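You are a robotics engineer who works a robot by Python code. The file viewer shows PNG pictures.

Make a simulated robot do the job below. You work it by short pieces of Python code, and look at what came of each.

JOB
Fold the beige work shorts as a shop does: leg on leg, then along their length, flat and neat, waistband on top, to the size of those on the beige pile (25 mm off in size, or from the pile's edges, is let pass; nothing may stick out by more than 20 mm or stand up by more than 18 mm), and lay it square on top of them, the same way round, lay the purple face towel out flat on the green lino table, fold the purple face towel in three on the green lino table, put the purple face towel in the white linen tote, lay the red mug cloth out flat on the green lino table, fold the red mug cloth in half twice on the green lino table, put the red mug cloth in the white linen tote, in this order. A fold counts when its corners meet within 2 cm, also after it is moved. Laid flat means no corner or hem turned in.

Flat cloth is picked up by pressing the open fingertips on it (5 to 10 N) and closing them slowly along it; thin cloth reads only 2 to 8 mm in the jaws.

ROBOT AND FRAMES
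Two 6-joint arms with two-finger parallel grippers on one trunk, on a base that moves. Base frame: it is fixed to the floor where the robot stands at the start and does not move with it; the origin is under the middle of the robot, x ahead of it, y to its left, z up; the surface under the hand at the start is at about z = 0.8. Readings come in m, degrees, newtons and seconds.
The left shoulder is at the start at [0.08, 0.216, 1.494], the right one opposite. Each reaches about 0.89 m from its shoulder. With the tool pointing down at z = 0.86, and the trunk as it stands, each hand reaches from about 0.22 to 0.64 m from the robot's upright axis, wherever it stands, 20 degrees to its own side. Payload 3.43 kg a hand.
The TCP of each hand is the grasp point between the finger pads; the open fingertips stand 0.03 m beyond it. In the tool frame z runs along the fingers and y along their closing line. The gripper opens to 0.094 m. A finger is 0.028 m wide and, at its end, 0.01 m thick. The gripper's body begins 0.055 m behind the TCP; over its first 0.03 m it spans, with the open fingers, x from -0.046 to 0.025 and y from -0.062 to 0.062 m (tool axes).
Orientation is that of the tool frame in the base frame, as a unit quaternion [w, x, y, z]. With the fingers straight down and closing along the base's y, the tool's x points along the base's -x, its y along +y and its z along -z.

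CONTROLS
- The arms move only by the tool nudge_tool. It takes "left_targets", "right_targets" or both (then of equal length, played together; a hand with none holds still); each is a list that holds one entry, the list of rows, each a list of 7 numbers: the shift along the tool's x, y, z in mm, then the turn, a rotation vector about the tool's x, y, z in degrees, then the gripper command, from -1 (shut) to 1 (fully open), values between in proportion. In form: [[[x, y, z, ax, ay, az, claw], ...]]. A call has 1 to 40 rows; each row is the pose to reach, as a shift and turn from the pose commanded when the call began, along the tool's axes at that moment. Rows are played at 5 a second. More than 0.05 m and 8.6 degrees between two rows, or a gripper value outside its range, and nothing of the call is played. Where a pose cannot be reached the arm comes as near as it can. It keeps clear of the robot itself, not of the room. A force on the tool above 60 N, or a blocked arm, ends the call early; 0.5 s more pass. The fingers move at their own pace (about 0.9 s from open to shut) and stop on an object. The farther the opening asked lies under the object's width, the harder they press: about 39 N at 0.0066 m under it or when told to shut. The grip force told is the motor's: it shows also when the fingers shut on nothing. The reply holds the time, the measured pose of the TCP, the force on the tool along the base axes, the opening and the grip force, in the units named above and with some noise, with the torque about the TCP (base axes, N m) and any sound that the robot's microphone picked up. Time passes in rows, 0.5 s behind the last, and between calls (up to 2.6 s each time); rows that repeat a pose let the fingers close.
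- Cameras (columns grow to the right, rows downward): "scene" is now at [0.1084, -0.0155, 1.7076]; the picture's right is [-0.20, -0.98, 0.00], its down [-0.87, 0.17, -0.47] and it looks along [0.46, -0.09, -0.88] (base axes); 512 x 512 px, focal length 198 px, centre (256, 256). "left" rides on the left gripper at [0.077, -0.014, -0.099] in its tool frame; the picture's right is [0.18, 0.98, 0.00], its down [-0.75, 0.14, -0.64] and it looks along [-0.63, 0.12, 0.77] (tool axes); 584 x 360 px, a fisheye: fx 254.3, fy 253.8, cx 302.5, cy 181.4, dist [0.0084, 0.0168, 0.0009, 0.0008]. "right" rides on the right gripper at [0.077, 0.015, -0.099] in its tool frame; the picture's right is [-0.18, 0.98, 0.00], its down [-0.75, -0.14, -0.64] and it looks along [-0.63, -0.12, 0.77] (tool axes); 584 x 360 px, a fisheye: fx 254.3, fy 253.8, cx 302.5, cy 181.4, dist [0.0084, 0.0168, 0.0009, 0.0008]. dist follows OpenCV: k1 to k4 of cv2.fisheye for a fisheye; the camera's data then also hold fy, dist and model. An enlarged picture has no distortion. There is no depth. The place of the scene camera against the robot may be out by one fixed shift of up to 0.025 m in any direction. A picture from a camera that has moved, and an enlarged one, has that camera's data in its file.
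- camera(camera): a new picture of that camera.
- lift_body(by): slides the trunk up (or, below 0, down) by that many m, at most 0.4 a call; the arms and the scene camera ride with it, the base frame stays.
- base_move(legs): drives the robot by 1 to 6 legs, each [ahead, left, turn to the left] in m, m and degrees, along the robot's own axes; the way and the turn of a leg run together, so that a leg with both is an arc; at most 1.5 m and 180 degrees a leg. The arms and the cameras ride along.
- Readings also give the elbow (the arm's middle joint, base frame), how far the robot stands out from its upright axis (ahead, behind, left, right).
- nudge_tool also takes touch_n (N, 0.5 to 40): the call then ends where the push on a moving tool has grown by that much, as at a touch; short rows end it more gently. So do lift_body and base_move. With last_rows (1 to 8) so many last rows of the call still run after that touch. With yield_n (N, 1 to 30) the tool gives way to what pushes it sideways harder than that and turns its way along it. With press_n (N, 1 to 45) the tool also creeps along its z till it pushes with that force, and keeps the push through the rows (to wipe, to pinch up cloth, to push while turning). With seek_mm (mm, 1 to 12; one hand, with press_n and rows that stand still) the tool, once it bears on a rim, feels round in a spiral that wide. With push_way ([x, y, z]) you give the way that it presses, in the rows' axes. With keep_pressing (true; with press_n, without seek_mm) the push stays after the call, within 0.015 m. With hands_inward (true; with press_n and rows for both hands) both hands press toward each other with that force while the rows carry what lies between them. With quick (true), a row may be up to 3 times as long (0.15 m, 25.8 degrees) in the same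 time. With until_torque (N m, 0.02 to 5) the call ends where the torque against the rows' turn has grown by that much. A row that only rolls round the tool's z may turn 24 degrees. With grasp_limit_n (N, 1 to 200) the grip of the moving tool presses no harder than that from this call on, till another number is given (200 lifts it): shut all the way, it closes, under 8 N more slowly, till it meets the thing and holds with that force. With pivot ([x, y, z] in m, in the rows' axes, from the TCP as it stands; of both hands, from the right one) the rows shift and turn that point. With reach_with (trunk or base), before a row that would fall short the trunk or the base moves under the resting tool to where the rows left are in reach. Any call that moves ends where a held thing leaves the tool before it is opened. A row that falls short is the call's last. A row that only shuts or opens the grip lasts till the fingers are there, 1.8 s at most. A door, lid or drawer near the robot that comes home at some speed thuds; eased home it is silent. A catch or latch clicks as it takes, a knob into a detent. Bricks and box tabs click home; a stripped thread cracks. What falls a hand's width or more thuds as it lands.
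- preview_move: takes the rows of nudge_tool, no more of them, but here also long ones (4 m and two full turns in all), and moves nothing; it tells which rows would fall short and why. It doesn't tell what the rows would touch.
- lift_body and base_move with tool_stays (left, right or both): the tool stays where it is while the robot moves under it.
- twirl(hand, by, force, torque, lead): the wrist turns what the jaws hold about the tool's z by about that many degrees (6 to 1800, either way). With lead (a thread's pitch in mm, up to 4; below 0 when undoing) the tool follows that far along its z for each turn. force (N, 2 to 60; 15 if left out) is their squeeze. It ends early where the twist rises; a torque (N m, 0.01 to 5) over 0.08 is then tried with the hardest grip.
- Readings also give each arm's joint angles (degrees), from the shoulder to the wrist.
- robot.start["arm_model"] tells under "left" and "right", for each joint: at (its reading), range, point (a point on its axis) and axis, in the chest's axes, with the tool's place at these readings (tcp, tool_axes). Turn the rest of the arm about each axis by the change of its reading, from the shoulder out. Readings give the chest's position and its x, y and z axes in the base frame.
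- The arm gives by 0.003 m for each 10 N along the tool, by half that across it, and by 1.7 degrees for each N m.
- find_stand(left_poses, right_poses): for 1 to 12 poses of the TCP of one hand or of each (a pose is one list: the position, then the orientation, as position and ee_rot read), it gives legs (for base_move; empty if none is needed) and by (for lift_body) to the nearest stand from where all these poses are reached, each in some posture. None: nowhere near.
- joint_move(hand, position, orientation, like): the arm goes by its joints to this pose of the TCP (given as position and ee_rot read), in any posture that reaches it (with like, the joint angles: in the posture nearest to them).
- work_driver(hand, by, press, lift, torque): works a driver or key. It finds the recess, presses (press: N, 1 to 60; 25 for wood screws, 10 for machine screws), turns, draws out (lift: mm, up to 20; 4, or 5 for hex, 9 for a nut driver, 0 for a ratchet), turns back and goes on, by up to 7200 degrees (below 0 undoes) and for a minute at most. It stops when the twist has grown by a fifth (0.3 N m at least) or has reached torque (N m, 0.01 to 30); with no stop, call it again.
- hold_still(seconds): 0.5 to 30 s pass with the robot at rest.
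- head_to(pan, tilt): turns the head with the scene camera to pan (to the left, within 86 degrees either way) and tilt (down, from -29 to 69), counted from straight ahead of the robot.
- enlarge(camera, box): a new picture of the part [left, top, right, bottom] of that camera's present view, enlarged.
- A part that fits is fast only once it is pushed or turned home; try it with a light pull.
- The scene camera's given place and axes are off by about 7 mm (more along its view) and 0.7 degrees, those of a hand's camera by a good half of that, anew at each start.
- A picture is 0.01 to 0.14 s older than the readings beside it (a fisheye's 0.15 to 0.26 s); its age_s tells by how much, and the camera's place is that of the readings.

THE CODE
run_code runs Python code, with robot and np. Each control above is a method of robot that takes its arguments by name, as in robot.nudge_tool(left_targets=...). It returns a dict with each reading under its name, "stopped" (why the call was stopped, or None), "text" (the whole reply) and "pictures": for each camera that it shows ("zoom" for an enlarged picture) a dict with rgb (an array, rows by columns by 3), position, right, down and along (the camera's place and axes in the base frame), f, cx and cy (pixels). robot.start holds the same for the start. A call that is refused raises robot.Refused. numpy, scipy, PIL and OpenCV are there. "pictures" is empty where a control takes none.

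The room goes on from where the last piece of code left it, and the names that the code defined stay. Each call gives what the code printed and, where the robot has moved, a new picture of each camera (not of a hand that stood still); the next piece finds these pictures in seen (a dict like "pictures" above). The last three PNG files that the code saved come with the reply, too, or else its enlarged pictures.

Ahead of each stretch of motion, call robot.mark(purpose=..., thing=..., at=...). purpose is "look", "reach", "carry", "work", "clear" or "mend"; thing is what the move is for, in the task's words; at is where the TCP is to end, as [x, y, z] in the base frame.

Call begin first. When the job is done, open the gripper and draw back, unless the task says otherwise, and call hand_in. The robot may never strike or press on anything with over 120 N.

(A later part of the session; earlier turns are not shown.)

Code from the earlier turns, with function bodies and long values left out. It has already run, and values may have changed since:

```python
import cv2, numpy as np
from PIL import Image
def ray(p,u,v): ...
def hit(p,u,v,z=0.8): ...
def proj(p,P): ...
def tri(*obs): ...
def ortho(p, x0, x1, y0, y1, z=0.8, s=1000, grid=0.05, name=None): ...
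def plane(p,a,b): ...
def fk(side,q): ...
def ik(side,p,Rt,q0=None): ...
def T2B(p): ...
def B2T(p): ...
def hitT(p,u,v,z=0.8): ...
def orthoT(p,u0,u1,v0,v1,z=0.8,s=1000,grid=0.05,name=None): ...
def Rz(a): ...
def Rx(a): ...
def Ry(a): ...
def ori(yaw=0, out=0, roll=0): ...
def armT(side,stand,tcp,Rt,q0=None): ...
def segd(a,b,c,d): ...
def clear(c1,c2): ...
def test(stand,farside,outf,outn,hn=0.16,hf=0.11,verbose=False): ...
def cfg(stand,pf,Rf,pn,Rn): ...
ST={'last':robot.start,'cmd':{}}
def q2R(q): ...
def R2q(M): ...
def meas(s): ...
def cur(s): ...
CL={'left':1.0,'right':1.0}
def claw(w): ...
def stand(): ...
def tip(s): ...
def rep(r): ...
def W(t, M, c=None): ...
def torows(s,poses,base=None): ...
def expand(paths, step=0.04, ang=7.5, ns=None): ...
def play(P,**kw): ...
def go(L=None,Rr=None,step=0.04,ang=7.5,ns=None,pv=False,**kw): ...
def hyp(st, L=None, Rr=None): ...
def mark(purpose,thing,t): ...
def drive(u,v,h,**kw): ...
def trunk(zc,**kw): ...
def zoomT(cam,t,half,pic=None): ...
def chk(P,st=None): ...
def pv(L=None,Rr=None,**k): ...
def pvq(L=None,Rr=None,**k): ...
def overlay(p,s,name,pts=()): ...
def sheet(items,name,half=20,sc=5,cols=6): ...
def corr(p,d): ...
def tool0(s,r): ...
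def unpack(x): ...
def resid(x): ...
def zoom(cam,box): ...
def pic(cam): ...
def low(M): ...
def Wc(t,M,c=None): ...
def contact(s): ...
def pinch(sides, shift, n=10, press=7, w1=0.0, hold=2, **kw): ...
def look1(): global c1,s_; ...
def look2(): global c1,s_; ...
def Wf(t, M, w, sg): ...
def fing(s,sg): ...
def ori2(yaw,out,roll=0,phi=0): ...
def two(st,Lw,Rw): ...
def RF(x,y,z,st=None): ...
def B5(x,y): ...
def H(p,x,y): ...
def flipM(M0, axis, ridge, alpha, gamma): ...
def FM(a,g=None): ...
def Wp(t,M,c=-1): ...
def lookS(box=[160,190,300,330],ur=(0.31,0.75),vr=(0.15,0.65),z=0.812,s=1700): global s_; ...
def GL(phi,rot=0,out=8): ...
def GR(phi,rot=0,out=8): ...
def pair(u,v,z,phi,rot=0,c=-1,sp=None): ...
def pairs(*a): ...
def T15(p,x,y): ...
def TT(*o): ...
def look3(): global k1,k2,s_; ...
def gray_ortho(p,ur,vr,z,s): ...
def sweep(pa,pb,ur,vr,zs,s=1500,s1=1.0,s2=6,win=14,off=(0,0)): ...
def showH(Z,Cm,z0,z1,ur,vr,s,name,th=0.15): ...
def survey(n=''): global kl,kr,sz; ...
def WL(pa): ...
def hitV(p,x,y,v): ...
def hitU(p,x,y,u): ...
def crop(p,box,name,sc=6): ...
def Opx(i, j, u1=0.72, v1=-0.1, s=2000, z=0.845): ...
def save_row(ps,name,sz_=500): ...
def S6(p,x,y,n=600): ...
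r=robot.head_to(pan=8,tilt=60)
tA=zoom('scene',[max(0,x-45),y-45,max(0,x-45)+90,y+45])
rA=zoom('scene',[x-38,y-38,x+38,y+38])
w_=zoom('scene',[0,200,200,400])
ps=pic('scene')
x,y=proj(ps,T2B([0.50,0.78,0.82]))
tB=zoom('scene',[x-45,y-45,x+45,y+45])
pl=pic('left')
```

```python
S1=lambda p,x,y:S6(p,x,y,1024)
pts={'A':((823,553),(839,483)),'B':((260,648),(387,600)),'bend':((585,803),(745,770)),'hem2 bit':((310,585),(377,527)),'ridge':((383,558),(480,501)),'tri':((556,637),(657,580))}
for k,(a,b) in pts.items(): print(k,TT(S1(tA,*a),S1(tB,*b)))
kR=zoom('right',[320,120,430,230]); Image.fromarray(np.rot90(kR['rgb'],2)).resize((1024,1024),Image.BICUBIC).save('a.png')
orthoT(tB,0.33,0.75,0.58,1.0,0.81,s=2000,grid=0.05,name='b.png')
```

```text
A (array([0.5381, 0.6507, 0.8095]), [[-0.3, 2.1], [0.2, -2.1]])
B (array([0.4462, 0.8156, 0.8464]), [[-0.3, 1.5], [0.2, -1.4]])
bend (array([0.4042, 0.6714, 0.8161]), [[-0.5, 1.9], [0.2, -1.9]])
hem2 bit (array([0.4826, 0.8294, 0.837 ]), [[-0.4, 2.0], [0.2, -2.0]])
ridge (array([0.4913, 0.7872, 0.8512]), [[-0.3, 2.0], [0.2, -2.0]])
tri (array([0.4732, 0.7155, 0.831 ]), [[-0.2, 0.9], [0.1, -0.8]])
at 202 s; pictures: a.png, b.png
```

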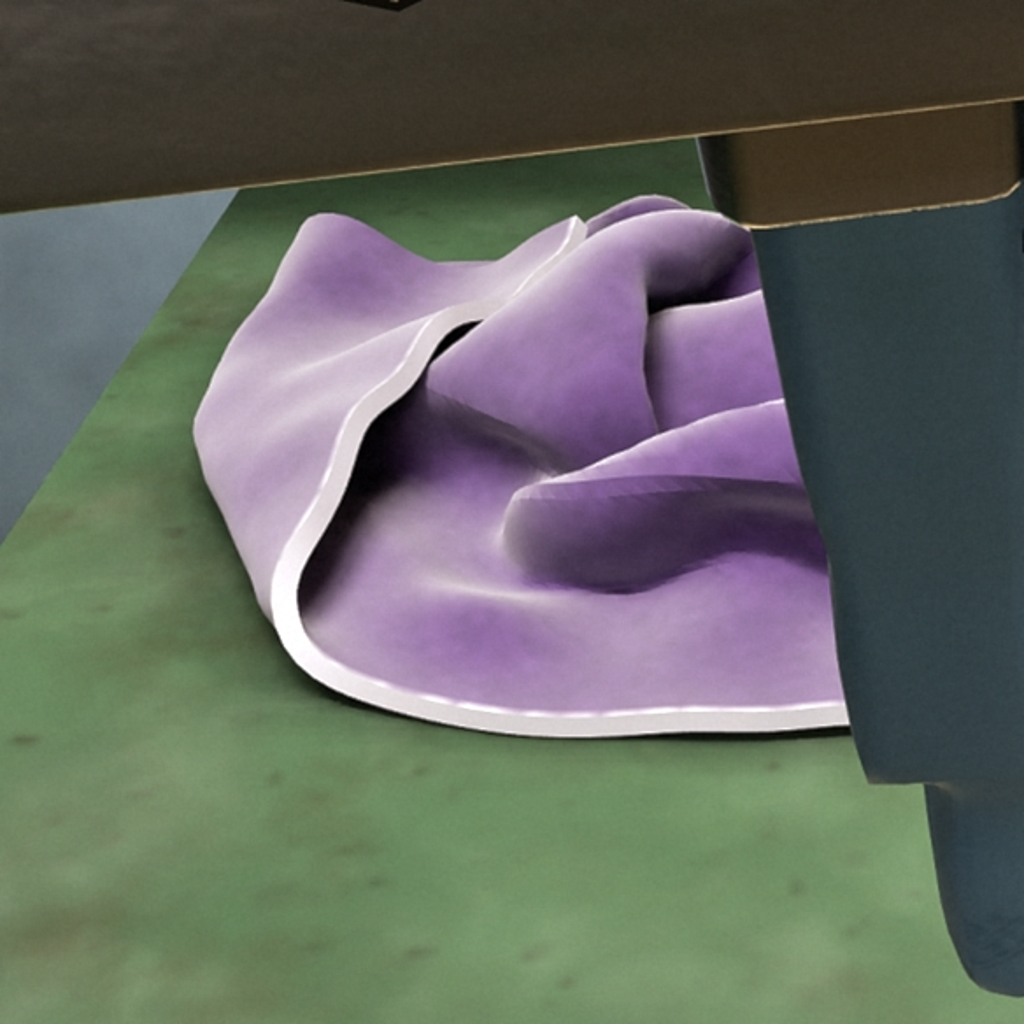

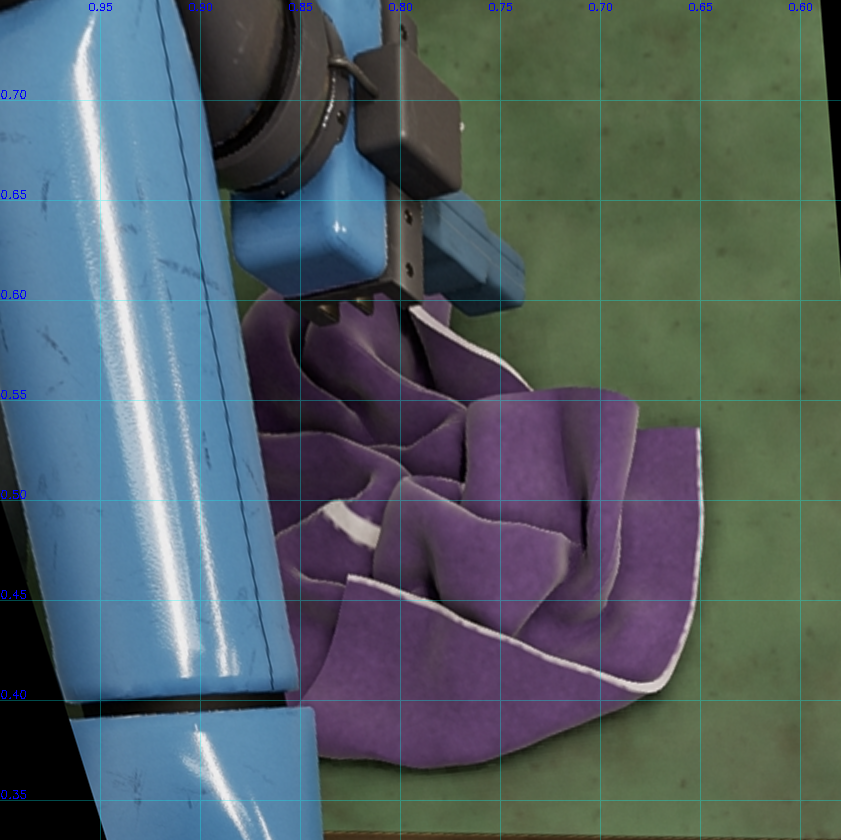

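```python
A=np.array([0.538,0.651,0.805]); B=np.array([0.446,0.816,0.846])
st=stand()
for yl,rl,ol in [(-45,0,0),(-45,-12,0),(-45,-20,0),(-45,-20,10),(-60,-15,10)]:
  for zc in (1.41,1.5):
    s2=st.copy(); s2[3]=zc
    print(yl,rl,ol,zc,end=' '); two(s2,W([0.446,0.816,0.83],ori(yl,ol,rl)),W([0.518,0.659,0.803],ori(68,8,0)))
print()
for yl,rl,ol in [(-45,0,0),(-45,-12,0),(-45,-12,10)]:
    two(st,W([0.452,0.822,0.90],ori(yl,ol,rl)),W([0.518,0.659,0.88],ori(68,8,0)))
print(ori(-45,0,-20).round(2))
```

```text
-45 0 0 1.41 L [  5.   6.  93.   0. -99. -49.] 0.0 R [-31.  32.  49.   5. -75. -38.] 0.0 clear 0.084 elb 1.05
-45 0 0 1.5 L [  5.   8.  74.   0. -82. -49.] 0.0 R [-31.  42.  12.   6. -46. -41.] 17.6 clear 0.085 elb 1.15
-45 -12 0 1.41 L [   9.   12.   84.    7. -106.  -52.] 0.0 R [-31.  32.  49.   5. -75. -38.] 0.0 clear 0.091 elb 1.06
-45 -12 0 1.5 L [  9.  15.  64.   7. -88. -54.] 0.0 R [-31.  42.  12.   6. -46. -41.] 17.6 clear 0.094 elb 1.16
-45 -20 0 1.41 L [  11.   17.   76.   12. -109.  -54.] 0.0 R [-31.  32.  49.   5. -75. -38.] 0.0 clear 0.097 elb 1.07
-45 -20 0 1.5 L [ 11.  21.  53.  11. -91. -57.] 0.0 R [-31.  42.  12.   6. -46. -41.] 17.6 clear 0.101 elb 1.17
-45 -20 10 1.41 L [  15.   13.   81.   19. -105.  -55.] 0.0 R [-31.  32.  49.   5. -75. -38.] 0.0 clear 0.110 elb 1.06
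-45 -20 10 1.5 L [ 15.  16.  59.  19. -88. -61.] 0.0 R [-31.  42.  12.   6. -46. -41.] 17.6 clear 0.113 elb 1.16
-60 -15 10 1.41 L [  13.   13.   82.   15. -106.  -69.] 0.0 R [-31.  32.  49.   5. -75. -38.] 0.0 clear 0.103 elb 1.06
-60 -15 10 1.5 L [ 13.  16.  61.  14. -88. -73.] 0.0 R [-31.  42.  12.   6. -46. -41.] 17.6 clear 0.106 elb 1.16

L [   5.    8.  102.    0. -111.  -50.] 0.0 R [-31.  30.  67.   5. -90. -37.] 0.0 clear 0.086 elb 1.06
L [   9.   13.   94.    8. -115.  -51.] 8.6 R [-31.  30.  67.   5. -90. -37.] 0.0 clear 0.094 elb 1.07
L [  14.   11.   98.   16. -113.  -52.] 0.0 R [-31.  30.  67.   5. -90. -37.] 0.0 clear 0.108 elb 1.06
[[-0.71  0.66 -0.24]
 [ 0.71  0.66 -0.24]
 [ 0.   -0.34 -0.94]]
at 202 s; pictures: none, as the robot has not moved
```

```python
MLb=ori(-45,10,-12); MRa=ori(68,8,0)
L=[W([0.456,0.826,0.892],MLb,claw(0.036))]; Rr=[W([0.520,0.652,0.878],MRa,claw(0.046))]
t,P=pvq(L,Rr); print(t); chk(P)
if t.startswith('every'):
    mark('reach','purple face towel',[0.456,0.826,0.92])
    play(P)
    kl=zoom('left',[210,20,410,220]); kr=zoom('right',[200,20,400,220])
    Image.fromarray(kl['rgb']).resize((1024,1024),Image.BICUBIC).save('a.png');Image.fromarray(kr['rgb']).resize((1024,1024),Image.BICUBIC).save('b.png')
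```

```text
every row is in reach
0 [   5.   14.   97.   22. -106.  -83.] 0.0 [  -5.   16.   95.   19. -102.  -78.] 0.0 clear 0.232 elb 1.07 1.07
1 [   7.   14.   97.   21. -107.  -77.] 0.0 [ -10.   16.   93.   16. -100.  -71.] 0.0 clear 0.211 elb 1.07 1.07
2 [   8.   13.   98.   20. -107.  -72.] 0.0 [-15.  18.  90.  14. -98. -64.] 0.0 clear 0.191 elb 1.07 1.08
3 [   9.   12.   97.   19. -108.  -67.] 0.0 [-19.  20.  86.  11. -96. -57.] 0.0 clear 0.172 elb 1.06 1.08
4 [  11.   12.   97.   18. -109.  -62.] 0.0 [-23.  22.  81.   9. -94. -51.] 0.0 clear 0.153 elb 1.06 1.09
5 [  13.   11.   97.   17. -110.  -57.] 0.0 [-27.  25.  75.   7. -92. -44.] 0.0 clear 0.135 elb 1.06 1.10
6 [  14.   11.   96.   16. -111.  -53.] 0.0 [-31.  29.  67.   5. -90. -38.] 0.0 clear 0.118 elb 1.06 1.11
t 203.9 stopped: None | stand [-0.028  0.573 -0.359  1.41 ]
  left tip [0.4556 0.8268 0.8923] F [ 2.2 -0.8  0.1] w 0.0363 g 0.0 q [14.4, 10.8, 0.0, 96.1, 16.0, -111.1, -52.8]
  right tip [0.5195 0.6533 0.8782] F [0.8 0.3 0.5] w 0.0459 g 0.1 q [-30.6, 29.3, 0.0, 67.1, 4.8, -90.4, -37.5]
   left joints allow a turn about the tool's z of: [120.0, -220.0] / right joints allow a turn about the tool's z of: [210.0, -130.0]
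at 204 s; pictures: scene, right, left, a.png, b.png
```

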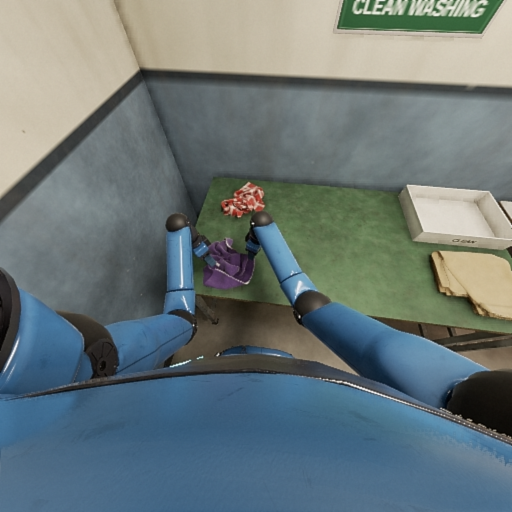

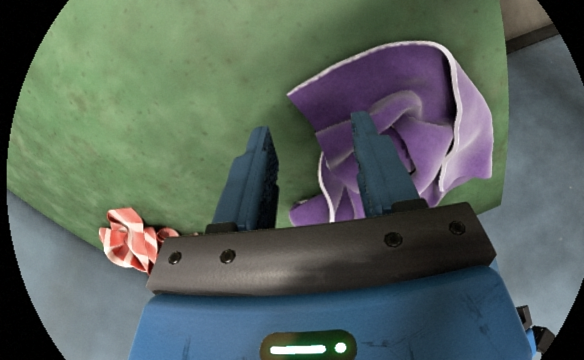

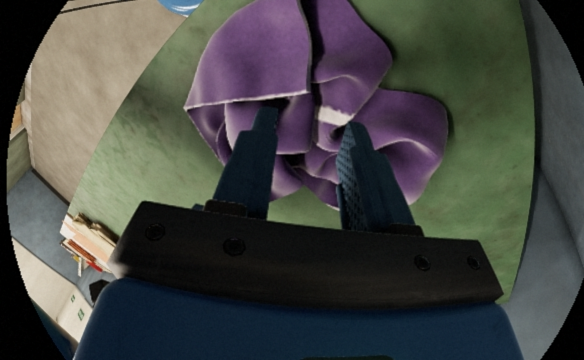

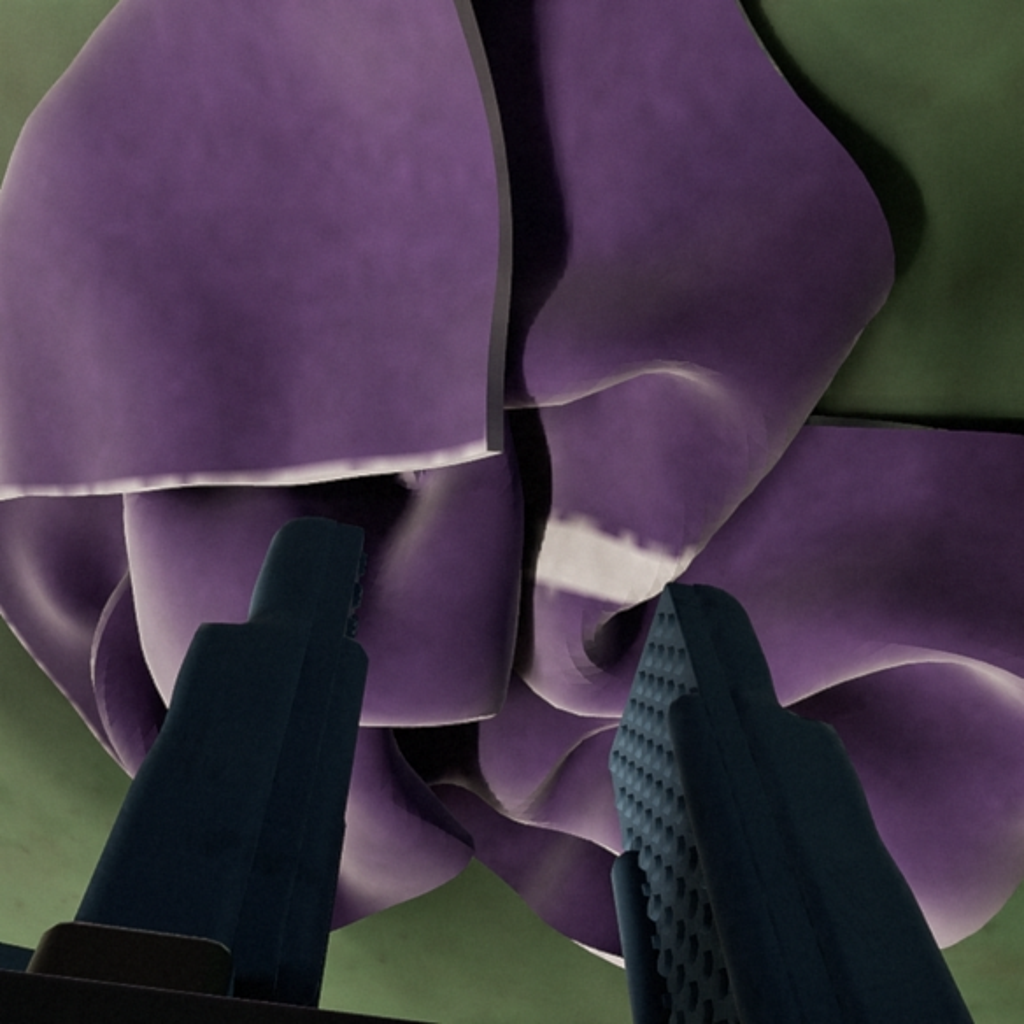

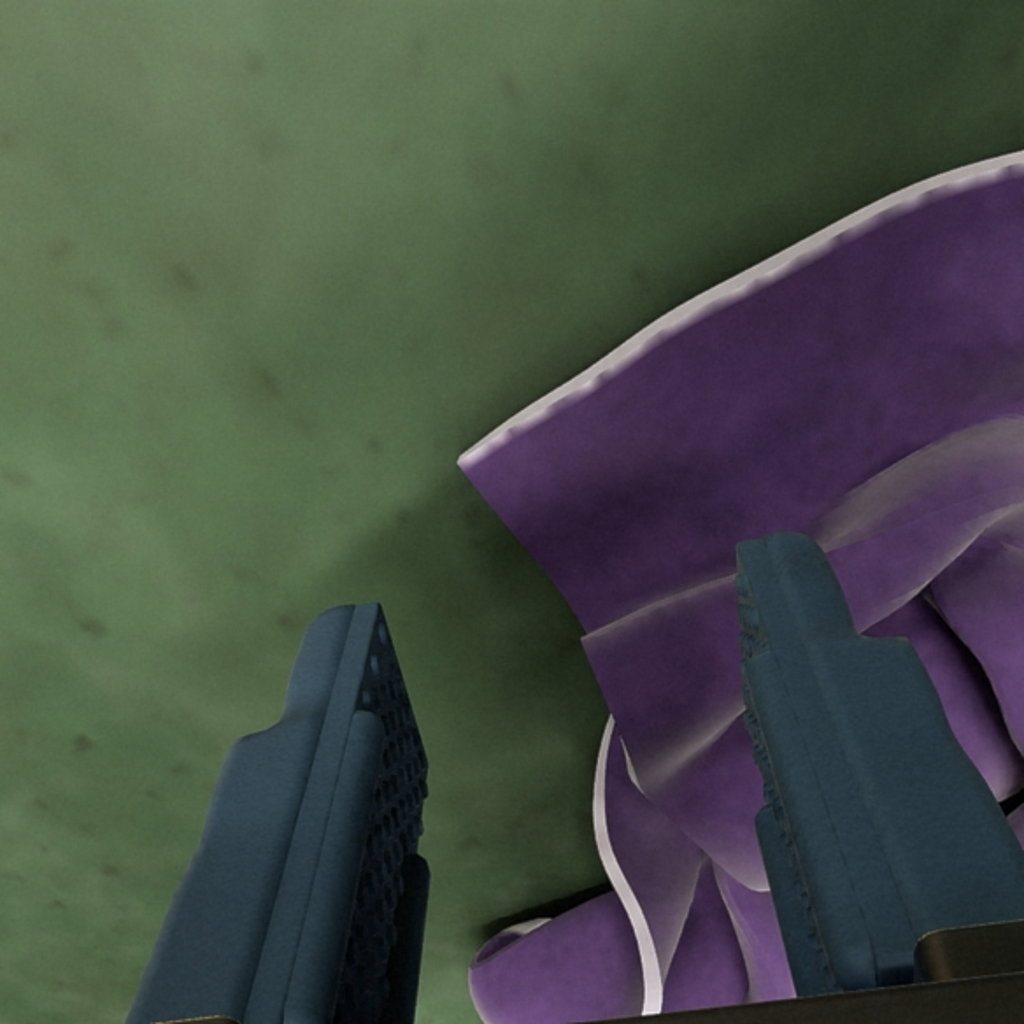

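```python
print('B',TT(S1(tA,260,648),S1(tB,387,600),S1(kl,487,442)))
print('B',TT(S1(tB,387,600),S1(kl,487,442)))
print('A',TT(S1(tA,823,553),S1(tB,839,483),S1(kr,461,462)))
print('A',TT(S1(tB,839,483),S1(kr,461,462)))
print('fold edge',TT(S1(tB,770,462),S1(kr,583,637)))
print('stripe',TT(S1(tB,400,518),S1(kl,655,603)))
zs=np.arange(0.80,0.865,0.0015)
ur=(0.39,0.52);vr=(0.74,0.89)
Z,Cm,C=sweep(tB,kl,ur,vr,zs,s=5000,s1=2.5,s2=14,win=20); showH(Z,Cm,0.80,0.865,ur,vr,5000,'a.png',th=0.12)
orthoT(kl,*ur,*vr,0.835,s=5000,grid=0.01,name='b.png')
ur=(0.45,0.58);vr=(0.62,0.75)
Z,Cm,C=sweep(tB,kr,ur,vr,zs,s=5000,s1=2.5,s2=14,win=20); showH(Z,Cm,0.80,0.865,ur,vr,5000,'c.png',th=0.12)
```

```text
B (array([0.4465, 0.8179, 0.8436]), [[0.8, 2.8], [-1.9, -0.5], [-0.6, 8.1]])
B (array([0.4467, 0.8174, 0.8404]), [[-0.5, 1.3], [0.9, 3.8]])
A (array([0.5377, 0.6505, 0.8097]), [[-0.4, 2.3], [0.5, -1.8], [-0.7, 1.3]])
A (array([0.5378, 0.6511, 0.8072]), [[-0.2, -0.4], [0.4, -1.2]])
fold edge (array([0.5278, 0.6776, 0.8382]), [[-0.3, -1.2], [1.6, -2.8]])
stripe (array([0.4906, 0.8235, 0.8287]), [[0.0, -0.5], [-0.4, -1.2]])
at 204 s; pictures: a.png, b.png, c.png
```

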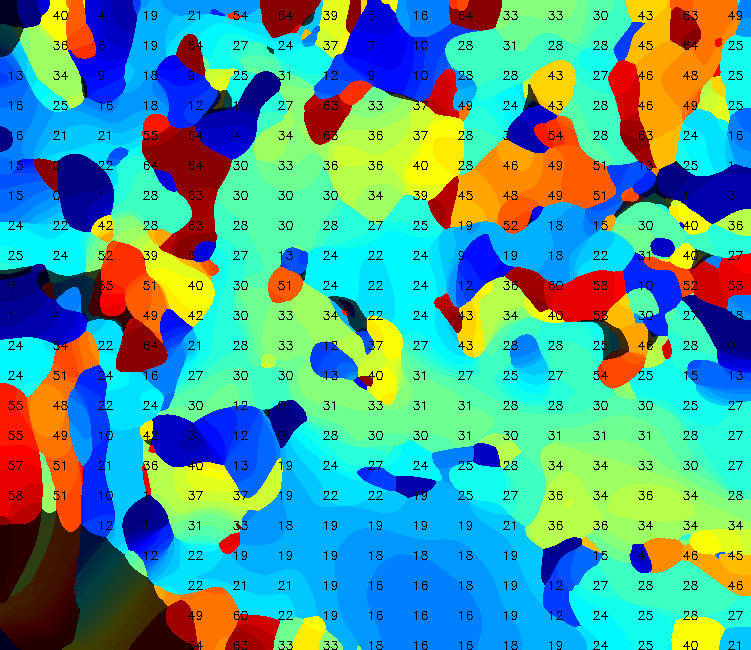

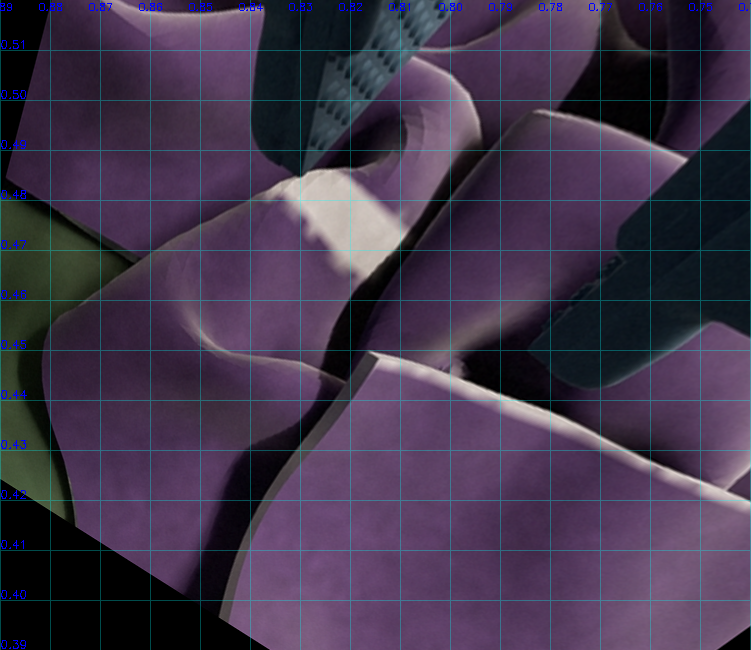

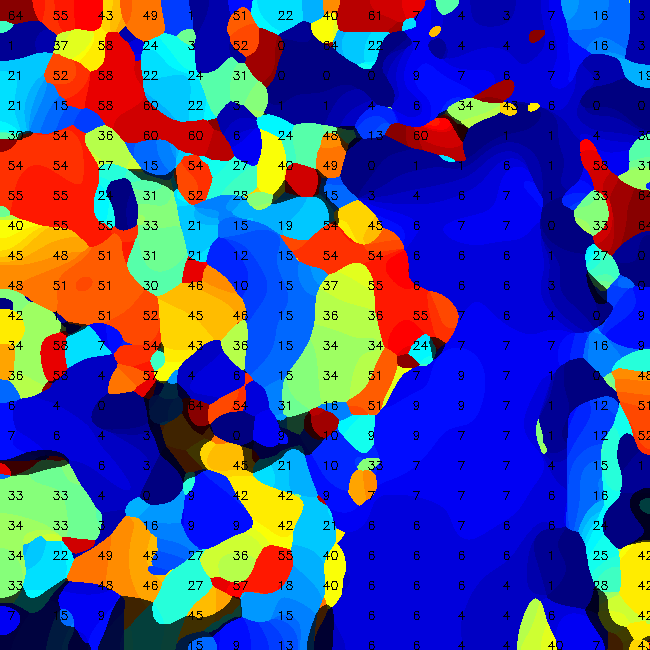

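```python
MLb=ori(-68,3,-8); MRa=ori(80,3,5)
cB=np.array([0.4385,0.8115,0.8285])
oA=np.array([0.5420,0.6565,0.7995])   # outer finger's inner face
wA=0.046
cA=oA+MRa[:,1]*wA/2
L=[W(cB+[0.003,0.002,0.028],MLb,claw(0.038)),W(cB+[0,0,0.010],MLb,claw(0.038))]
Rr=[W(cA+[0,-0.006,0.040],MRa,claw(wA)),W(cA+[0,0,0.013],MRa,claw(wA))]
t,P=pvq(L,Rr,step=[0.02,0.014],ang=6); print(t)
if t.startswith('every'):
    mark('reach','purple face towel',cB+[0,0,0.03])
    play(P)
    kl=zoom('left',[230,40,390,200]); kr=zoom('right',[220,40,380,200])
    Image.fromarray(kl['rgb']).resize((900,900),Image.BICUBIC).save('a.png');Image.fromarray(kr['rgb']).resize((900,900),Image.BICUBIC).save('b.png')
    print(fing('left',1),fing('left',-1),fing('right',-1),fing('right',1))
```

```text
every row is in reach
t 205.7 stopped: None | stand [-0.028  0.574 -0.352  1.41 ]
  left tip [0.4388 0.8131 0.8387] F [ 0.5 -0.9 -1. ] w 0.0363 g 0.0 q [6.9, 9.2, 0.0, 89.8, 5.1, -105.9, -73.4]
  right tip [0.5189 0.6621 0.8145] F [ 1.7 -0.4  0. ] w 0.0459 g 0.0 q [-31.1, 41.0, 0.0, 35.1, 5.6, -77.9, -50.3]
   left joints allow a turn about the tool's z of: [90.0, -240.0] / right joints allow a turn about the tool's z of: [220.0, -120.0]
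[0.4503 0.8327 0.8355] [0.4169 0.8194 0.8406] [0.5389 0.6443 0.8118] [0.4939 0.6524 0.8157]
at 206 s; pictures: scene, right, left, a.png, b.png
```

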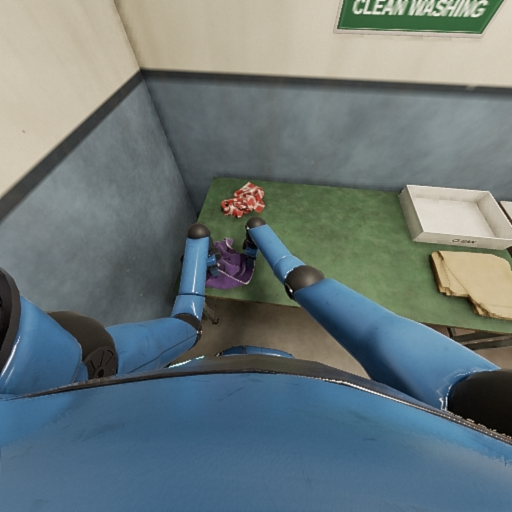

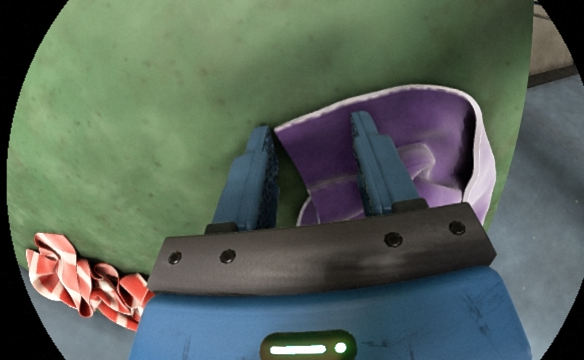

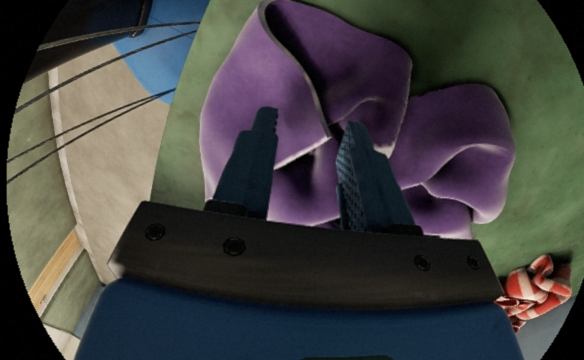

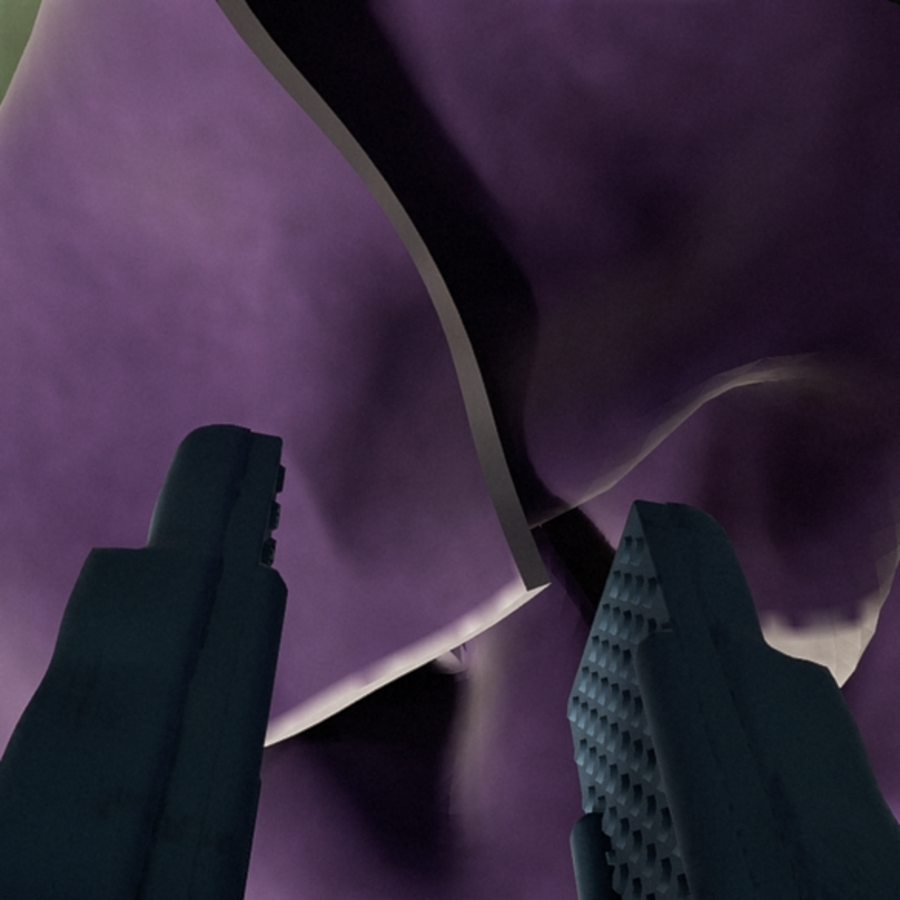

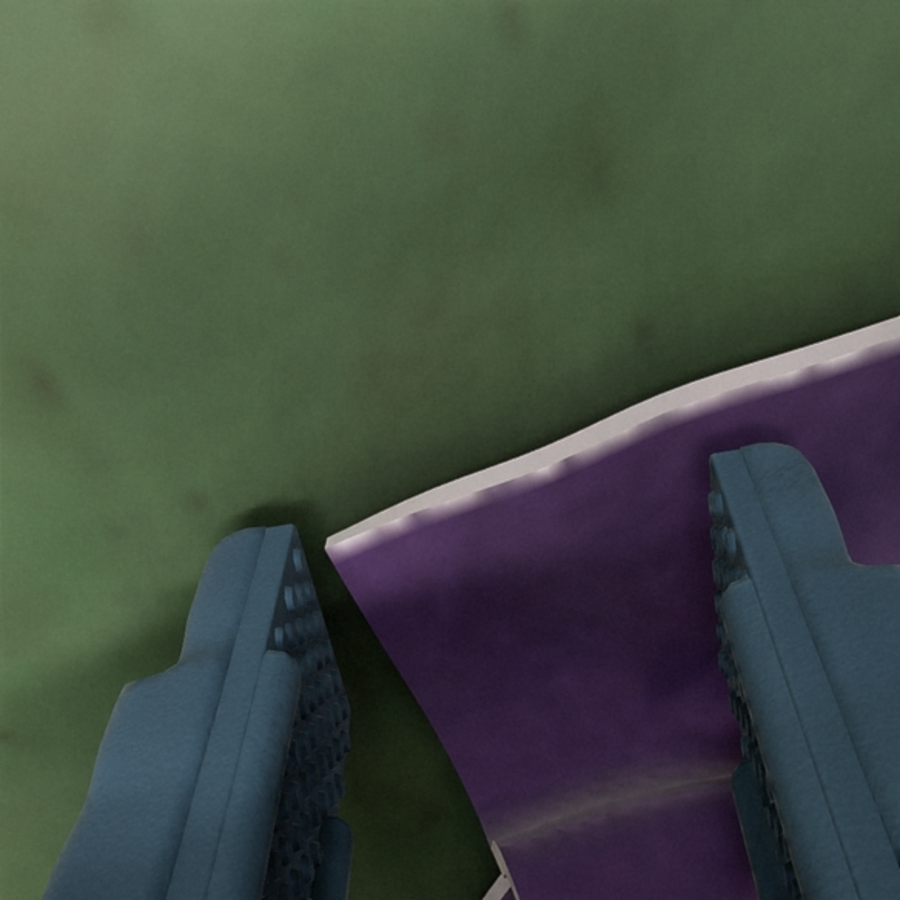

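```python
mark('work','purple face towel: take its two hem corners',cA+[0,0,0.03])
L=[W(cB+[-0.0035,-0.002,-0.002],MLb,claw(0.036))]
Rr=[W(cA+[-0.0005,-0.001,-0.003],MRa,claw(wA))]
r=go(L,Rr,step=0.004,touch_n=6)
print(fing('left',1),fing('left',-1),fing('right',-1),fing('right',1))
CL['right']=claw(wA)
pinch(['right'],{'right':20},n=8,press=6)
kl=zoom('left',[230,40,390,200]); kr=zoom('right',[220,40,380,200])
Image.fromarray(kl['rgb']).resize((900,900),Image.BICUBIC).save('a.png');Image.fromarray(kr['rgb']).resize((900,900),Image.BICUBIC).save('b.png')
```

```text
t 207.3 stopped: stopped in row 5 (right hand): the force on the tool changed by as much as was asked; the commanded pose now lies on the row's line, as far along as the tool got | stand [-0.028  0.574 -0.352  1.41 ]
  left tip [0.4352 0.8111 0.8287] F [ 1.6 -0.9 -0.7] w 0.0363 g 0.1 q [6.7, 8.6, 0.0, 88.8, 5.1, -104.2, -73.3]
  right tip [0.5192 0.661  0.8037] F [ 2.7 -0.2  1.8] w 0.0459 g 0.5 q [-31.0, 42.9, 0.0, 29.3, 5.6, -74.0, -50.6]
   left joints allow a turn about the tool's z of: [90.0, -240.0] / right joints allow a turn about the tool's z of: [220.0, -120.0] / stopped in row 5 (right hand): the force on the tool changed by as much as was asked; the commanded pose now lies on the row's line, as far along as the tool got
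[0.4466 0.8307 0.8255] [0.4132 0.8173 0.8306] [0.5391 0.6432 0.801 ] [0.4941 0.6514 0.8049]
t 210.0 stopped: None | stand [-0.028  0.574 -0.352  1.41 ]
  left tip [0.4351 0.811  0.8289] F [ 1.5 -1.3  0. ] w 0.0363 g 0.1 q [6.7, 8.6, 0.0, 88.8, 5.1, -104.2, -73.3]
  right tip [0.5005 0.6643 0.8046] F [2.7 1.  6.7] w 0.0059 g 13.3 q [-32.3, 37.2, 0.0, 40.1, 5.4, -79.0, -48.9]
   right joints allow a turn about the tool's z of: [220.0, -120.0]
at 210 s; pictures: scene, right, left, a.png, b.png
```

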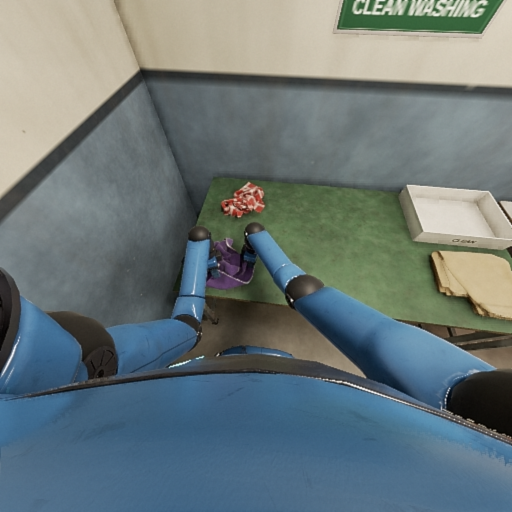

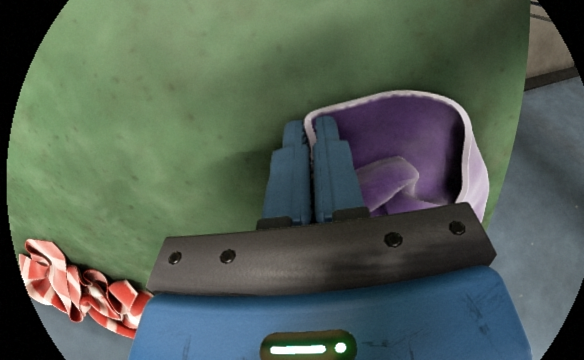

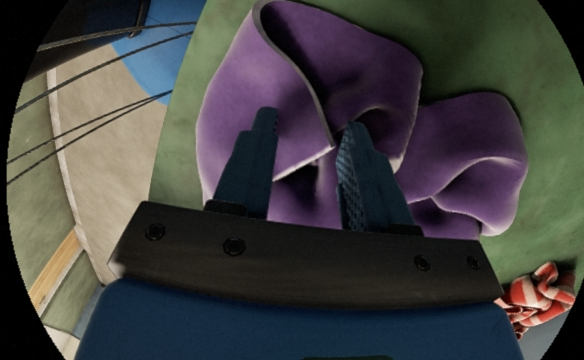

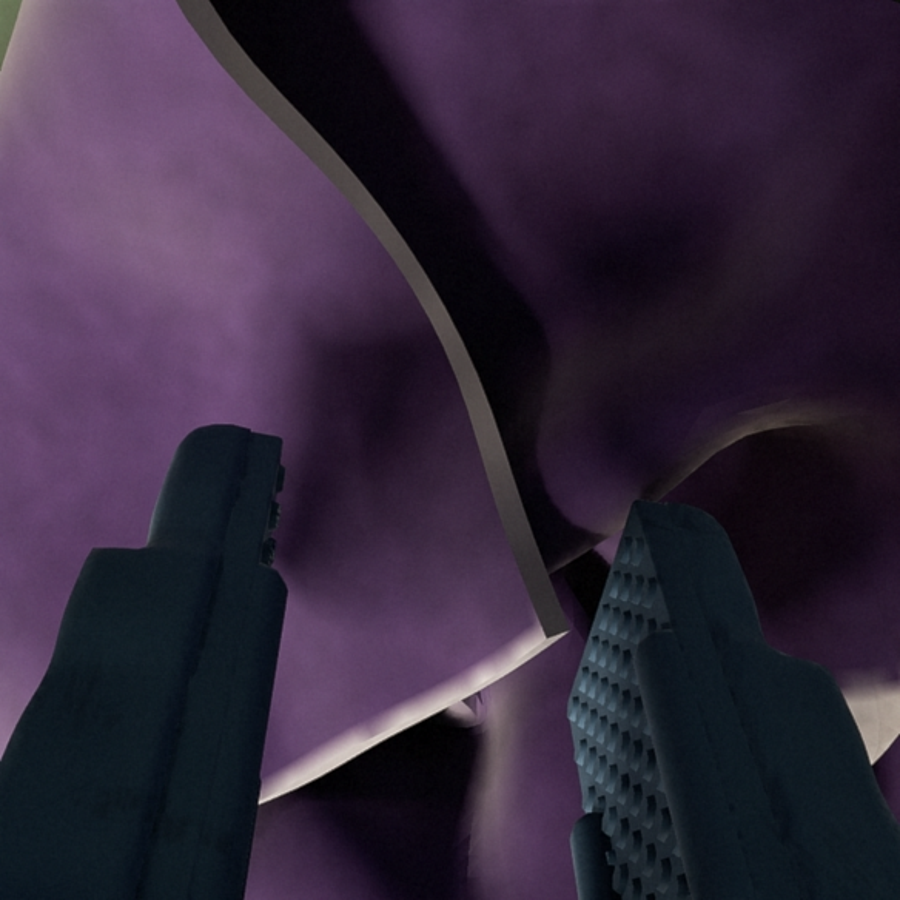

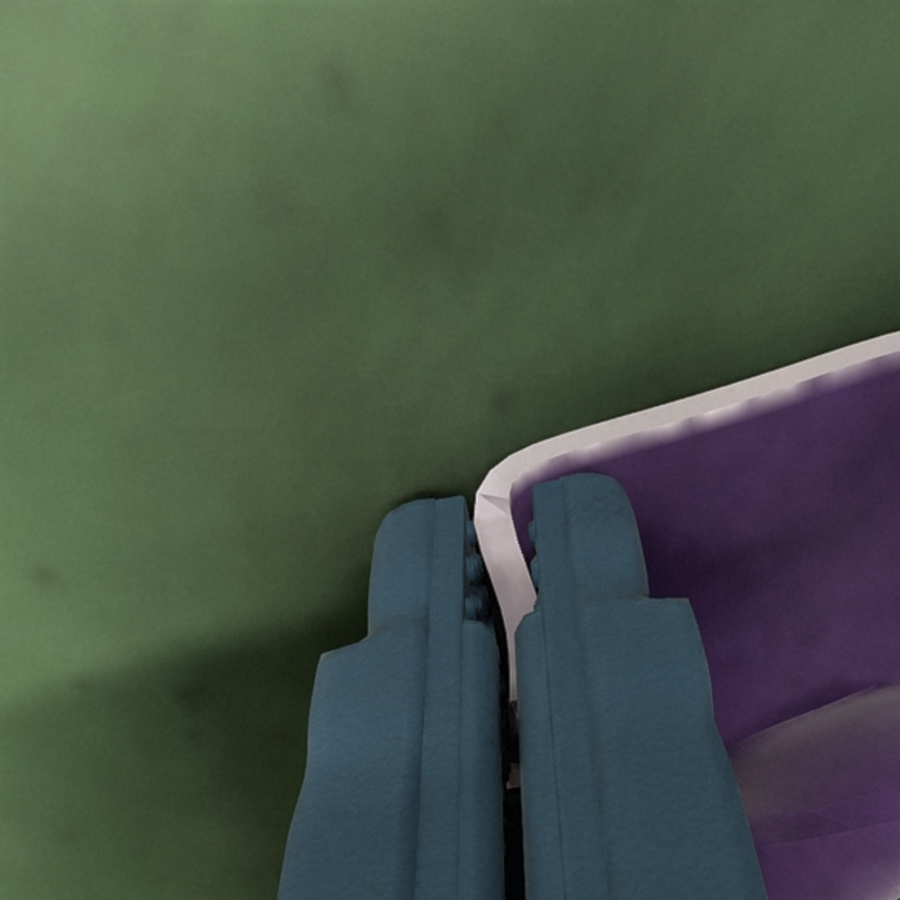

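```python
p,M=cur('left')
c1=tip('left')+np.array([-0.003,-0.001,-0.003])
go([W(c1,MLb,-1),W(c1,MLb,-1)],None,ns=[7,3])
kl=zoom('left',[230,40,390,200]); kr=zoom('right',[220,40,380,200])
save_row([kl,kr],'a.png',700)
```

```text
t 213.0 stopped: None | stand [-0.028  0.574 -0.352  1.41 ]
  left tip [0.4323 0.81   0.8266] F [-0.2 -1.6  0.4] w 0.0026 g 39.0 q [6.6, 8.0, 0.0, 89.1, 5.1, -103.8, -73.2]
  right tip [0.5003 0.6642 0.8046] F [2.6 1.  6.7] w 0.0059 g 14.0 q [-32.4, 37.2, 0.0, 40.1, 5.4, -79.0, -48.9]
   left joints allow a turn about the tool's z of: [90.0, -240.0]
at 213 s; pictures: scene, left, a.png
```

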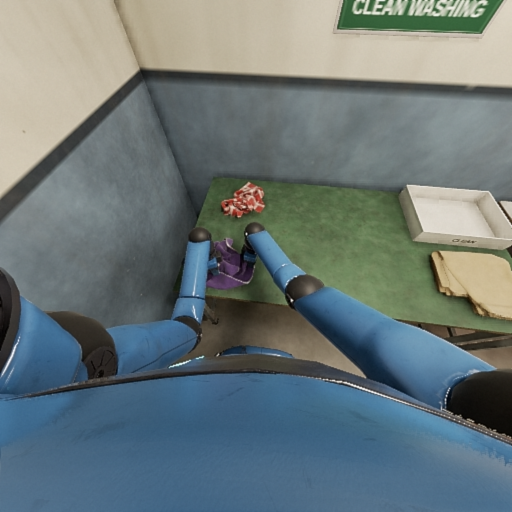

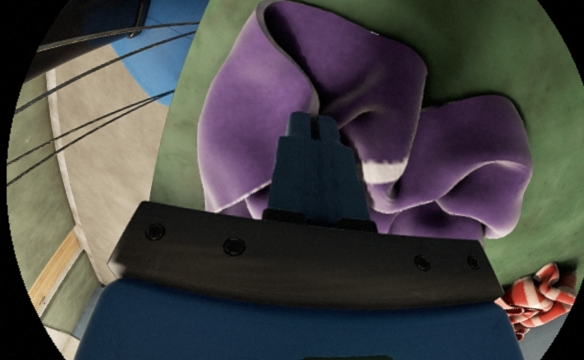

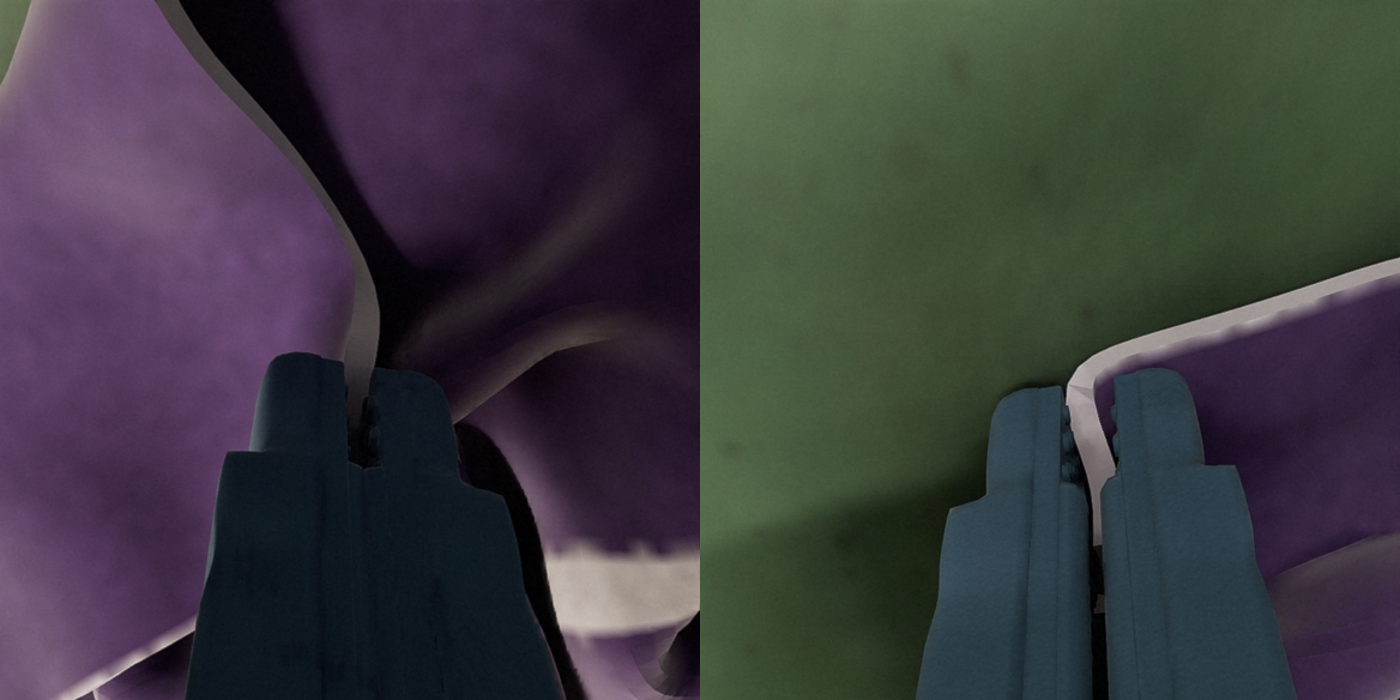

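```python
st=stand()
def TL(phi,yaw=-90,out=15): return ori2(yaw,out,0,phi)
def TR(phi,yaw=-10,roll=15): return ori2(yaw,0,roll,phi)
for u,z,phi in [(0.47,0.93,12),(0.50,1.03,28),(0.53,1.13,45),(0.55,1.23,60),(0.56,1.3,70)]:
    print(u,z,phi,end=' '); two(st,W([u,0.76,z],TL(phi)),W([u,0.53,z],TR(phi)))
print('lay')
for su,zc in [(0.10,1.5),(0.10,1.45)]:
  s2=np.array([su,0.3,0,zc])
  for u,z,phi in [(0.88,1.33,70),(0.86,1.28,60),(0.78,1.2,45),(0.68,1.1,35),(0.58,1.0,25),(0.48,0.9,20),(0.39,0.815,20),(0.38,0.81,30),(0.38,0.81,5)]:
    print(u,z,phi,end=' '); two(s2,W([u,0.425,z],TL(phi)),W([u,0.175,z],TR(phi)))
  print()
print({j:robot.start['arm_model']['left'][j] for j in robot.start['arm_model']['left']} if isinstance(robot.start['arm_model']['left'],dict) else robot.start['arm_model']['left'])
```

```text
0.47 0.93 12 L [   5.    5.  110.   16. -104.  -91.] 0.0 R [-18.   6. 108.  10. -96.  28.] 0.0 clear 0.176 elb 1.05
0.5 1.03 28 L [   6.    6.  124.   18. -103.  -91.] 0.0 R [-19.   7. 122.   5. -95.  27.] 0.0 clear 0.176 elb 1.05
0.53 1.13 45 L [  6.  10. 133.  19. -99. -91.] 0.0 R [-20.  10. 130.  -0. -91.  24.] 0.0 clear 0.176 elb 1.06
0.55 1.23 60 L [  6.  16. 139.  20. -95. -91.] 0.0 R [-21.  16. 136.  -4. -88.  20.] 0.0 clear 0.176 elb 1.07
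0.56 1.3 70 L [  7.  21. 141.  21. -93. -91.] 0.0 R [-21.  21. 138.  -5. -86.  17.] 0.0 clear 0.176 elb 1.09
lay
0.88 1.33 70 L [ -3.  33. 100.  13. -63. -95.] 0.0 R [ -4.  32. 100.  13. -60.   5.] 0.0 clear 0.196 elb 1.22
0.86 1.28 60 L [ -4.  32. 100.  13. -71. -92.] 0.0 R [ -4.  30. 100.  12. -68.   7.] 0.0 clear 0.196 elb 1.21
0.78 1.2 45 L [ -4.  23. 108.  12. -85. -88.] 0.0 R [ -4.  21. 109.  12. -82.  11.] 0.0 clear 0.196 elb 1.18
0.68 1.1 35 L [ -5.   7. 115.  12. -87. -87.] 0.0 R [ -5.   6. 116.  12. -83.  13.] 0.0 clear 0.196 elb 1.15
0.58 1.0 25 L [ -6.  -7. 116.  13. -83. -86.] 0.0 R [ -6.  -8. 117.  12. -80.  14.] 0.0 clear 0.196 elb 1.14
0.48 0.9 20 L [ -8. -21. 111.  13. -69. -87.] 0.0 R [ -8. -22. 111.  13. -65.  13.] 0.0 clear 0.196 elb 1.15
0.39 0.815 20 L [-13. -30. 101.  14. -49. -87.] 0.0 R [-14. -31. 101.  13. -45.  14.] 0.0 clear 0.196 elb 1.17
0.38 0.81 30 L [-19. -35.  98.  10. -31. -82.] 0.0 R [-22. -35.  97.   6. -27.  23.] 0.0 clear 0.196 elb 1.18
0.38 0.81 5 L [ -9. -24.  99.  15. -68. -86.] 0.0 R [-10. -26. 100.  15. -65.  14.] 0.0 clear 0.196 elb 1.15

0.88 1.33 70 L [ -3.  38. 101.  12. -70. -93.] 0.0 R [ -4.  37. 102.  12. -66.   6.] 0.0 clear 0.196 elb 1.19
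0.86 1.28 60 L [ -4.  37. 102.  12. -78. -91.] 0.0 R [ -4.  35. 103.  12. -75.   9.] 0.0 clear 0.196 elb 1.18
0.78 1.2 45 L [ -4.  28. 111.  12. -93. -87.] 0.0 R [ -4.  26. 112.  12. -90.  13.] 0.0 clear 0.196 elb 1.15
0.68 1.1 35 L [ -5.  12. 120.  12. -96. -85.] 0.0 R [ -5.  10. 121.  12. -92.  15.] 0.0 clear 0.196 elb 1.10
0.58 1.0 25 L [ -6.  -4. 123.  13. -92. -84.] 0.0 R [ -6.  -6. 124.  12. -89.  16.] 0.0 clear 0.196 elb 1.09
0.48 0.9 20 L [ -8. -21. 120.  13. -78. -85.] 0.0 R [ -8. -23. 121.  12. -74.  15.] 0.0 clear 0.196 elb 1.10
0.39 0.815 20 L [-13. -33. 112.  12. -57. -85.] 0.0 R [-14. -35. 112.  11. -52.  16.] 0.0 clear 0.196 elb 1.13
0.38 0.81 30 L [-19. -39. 110.   8. -39. -80.] 0.0 R [-22. -39. 109.   5. -34.  25.] 0.0 clear 0.196 elb 1.14
0.38 0.81 5 L [ -9. -26. 110.  14. -76. -84.] 0.0 R [-10. -28. 111.  14. -73.  17.] 0.0 clear 0.196 elb 1.11

{'at': [5.89, 27.14, 0.0, 87.72, 0.0, -114.82, -5.89], 'range': [[-107.0, 107.0], [-66.0, 124.0], [0.0, 0.0], [2.0, 147.0], [-164.0, 164.0], [-115.0, 115.0], [-172.0, 172.0]], 'point': [[0.0796, 0.2156, 0.1021], [0.0796, 0.2156, 0.0002], [0.129, 0.2207, -0.0965], [0.2769, 0.2359, -0.3054], [0.3841, 0.247, -0.2962], [0.579, 0.2671, -0.2054], [0.5791, 0.2671, -0.2754]], 'axis': [[-0.0002, 0.0, 1.0], [0.1026, -0.9947, 0.0], [0.0, 0.0, 0.0], [0.1026, -0.9947, 0.0], [-0.9025, -0.093, -0.4206], [0.1026, -0.9947, -0.0001], [-0.001, -0.0002, 1.0]], 'slides': [False, False, False, False, False, False, False], 'tcp': [0.5792, 0.2671, -0.4104], 'tool_axes': [[-1.0, 0.0, -0.001], [0.0, 1.0, 0.0002], [0.001, 0.0002, -1.0]]}
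at 213 s; pictures: none, as the robot has not moved
```

```python
CL['left']=CL['right']=-1
L=[W([0.432,0.808,0.865],ori2(-70,5,-5,0),-1),W([0.47,0.775,0.97],TL(16),-1),W([0.53,0.745,1.14],TL(45),-1)]
Rr=[W([0.495,0.655,0.845],ori2(72,3,6,2),-1),W([0.48,0.575,0.96],TR(16,25,12),-1),W([0.53,0.525,1.14],TR(45),-1)]
t,P=pvq(L,Rr,step=[0.012,0.03,0.035],ang=7.5); print(t,len(P['left']))
if t.startswith('every'):
    mark('carry','purple face towel: lift it by its hem',[0.51,0.745,1.16])
    play(P)
    ps=pic('scene'); x,y=proj(ps,T2B([0.53,0.64,1.0]))
    s_=zoom('scene',[x-75,y-75,x+75,y+75]); Image.fromarray(s_['rgb']).resize((900,900),Image.BICUBIC).save('a.png')
```

```text
every row is in reach 18
t 217.1 stopped: None | stand [-0.028  0.574 -0.352  1.41 ]
  left tip [0.531  0.7448 1.1401] F [-0.7 -0.6 -2.4] w 0.0026 g 39.2 q [3.4, 10.9, 0.0, 134.2, 17.4, -100.1, -89.0]
  right tip [0.5304 0.5233 1.1375] F [-0.1  1.  -1.5] w 0.004 g 6.0 q [-19.0, 11.1, 0.0, 131.4, 0.9, -93.1, 23.1]
   left joints allow a turn about the tool's z of: [80.0, -260.0] / right joints allow a turn about the tool's z of: [150.0, -190.0]
at 217 s; pictures: scene, right, left, a.png
```

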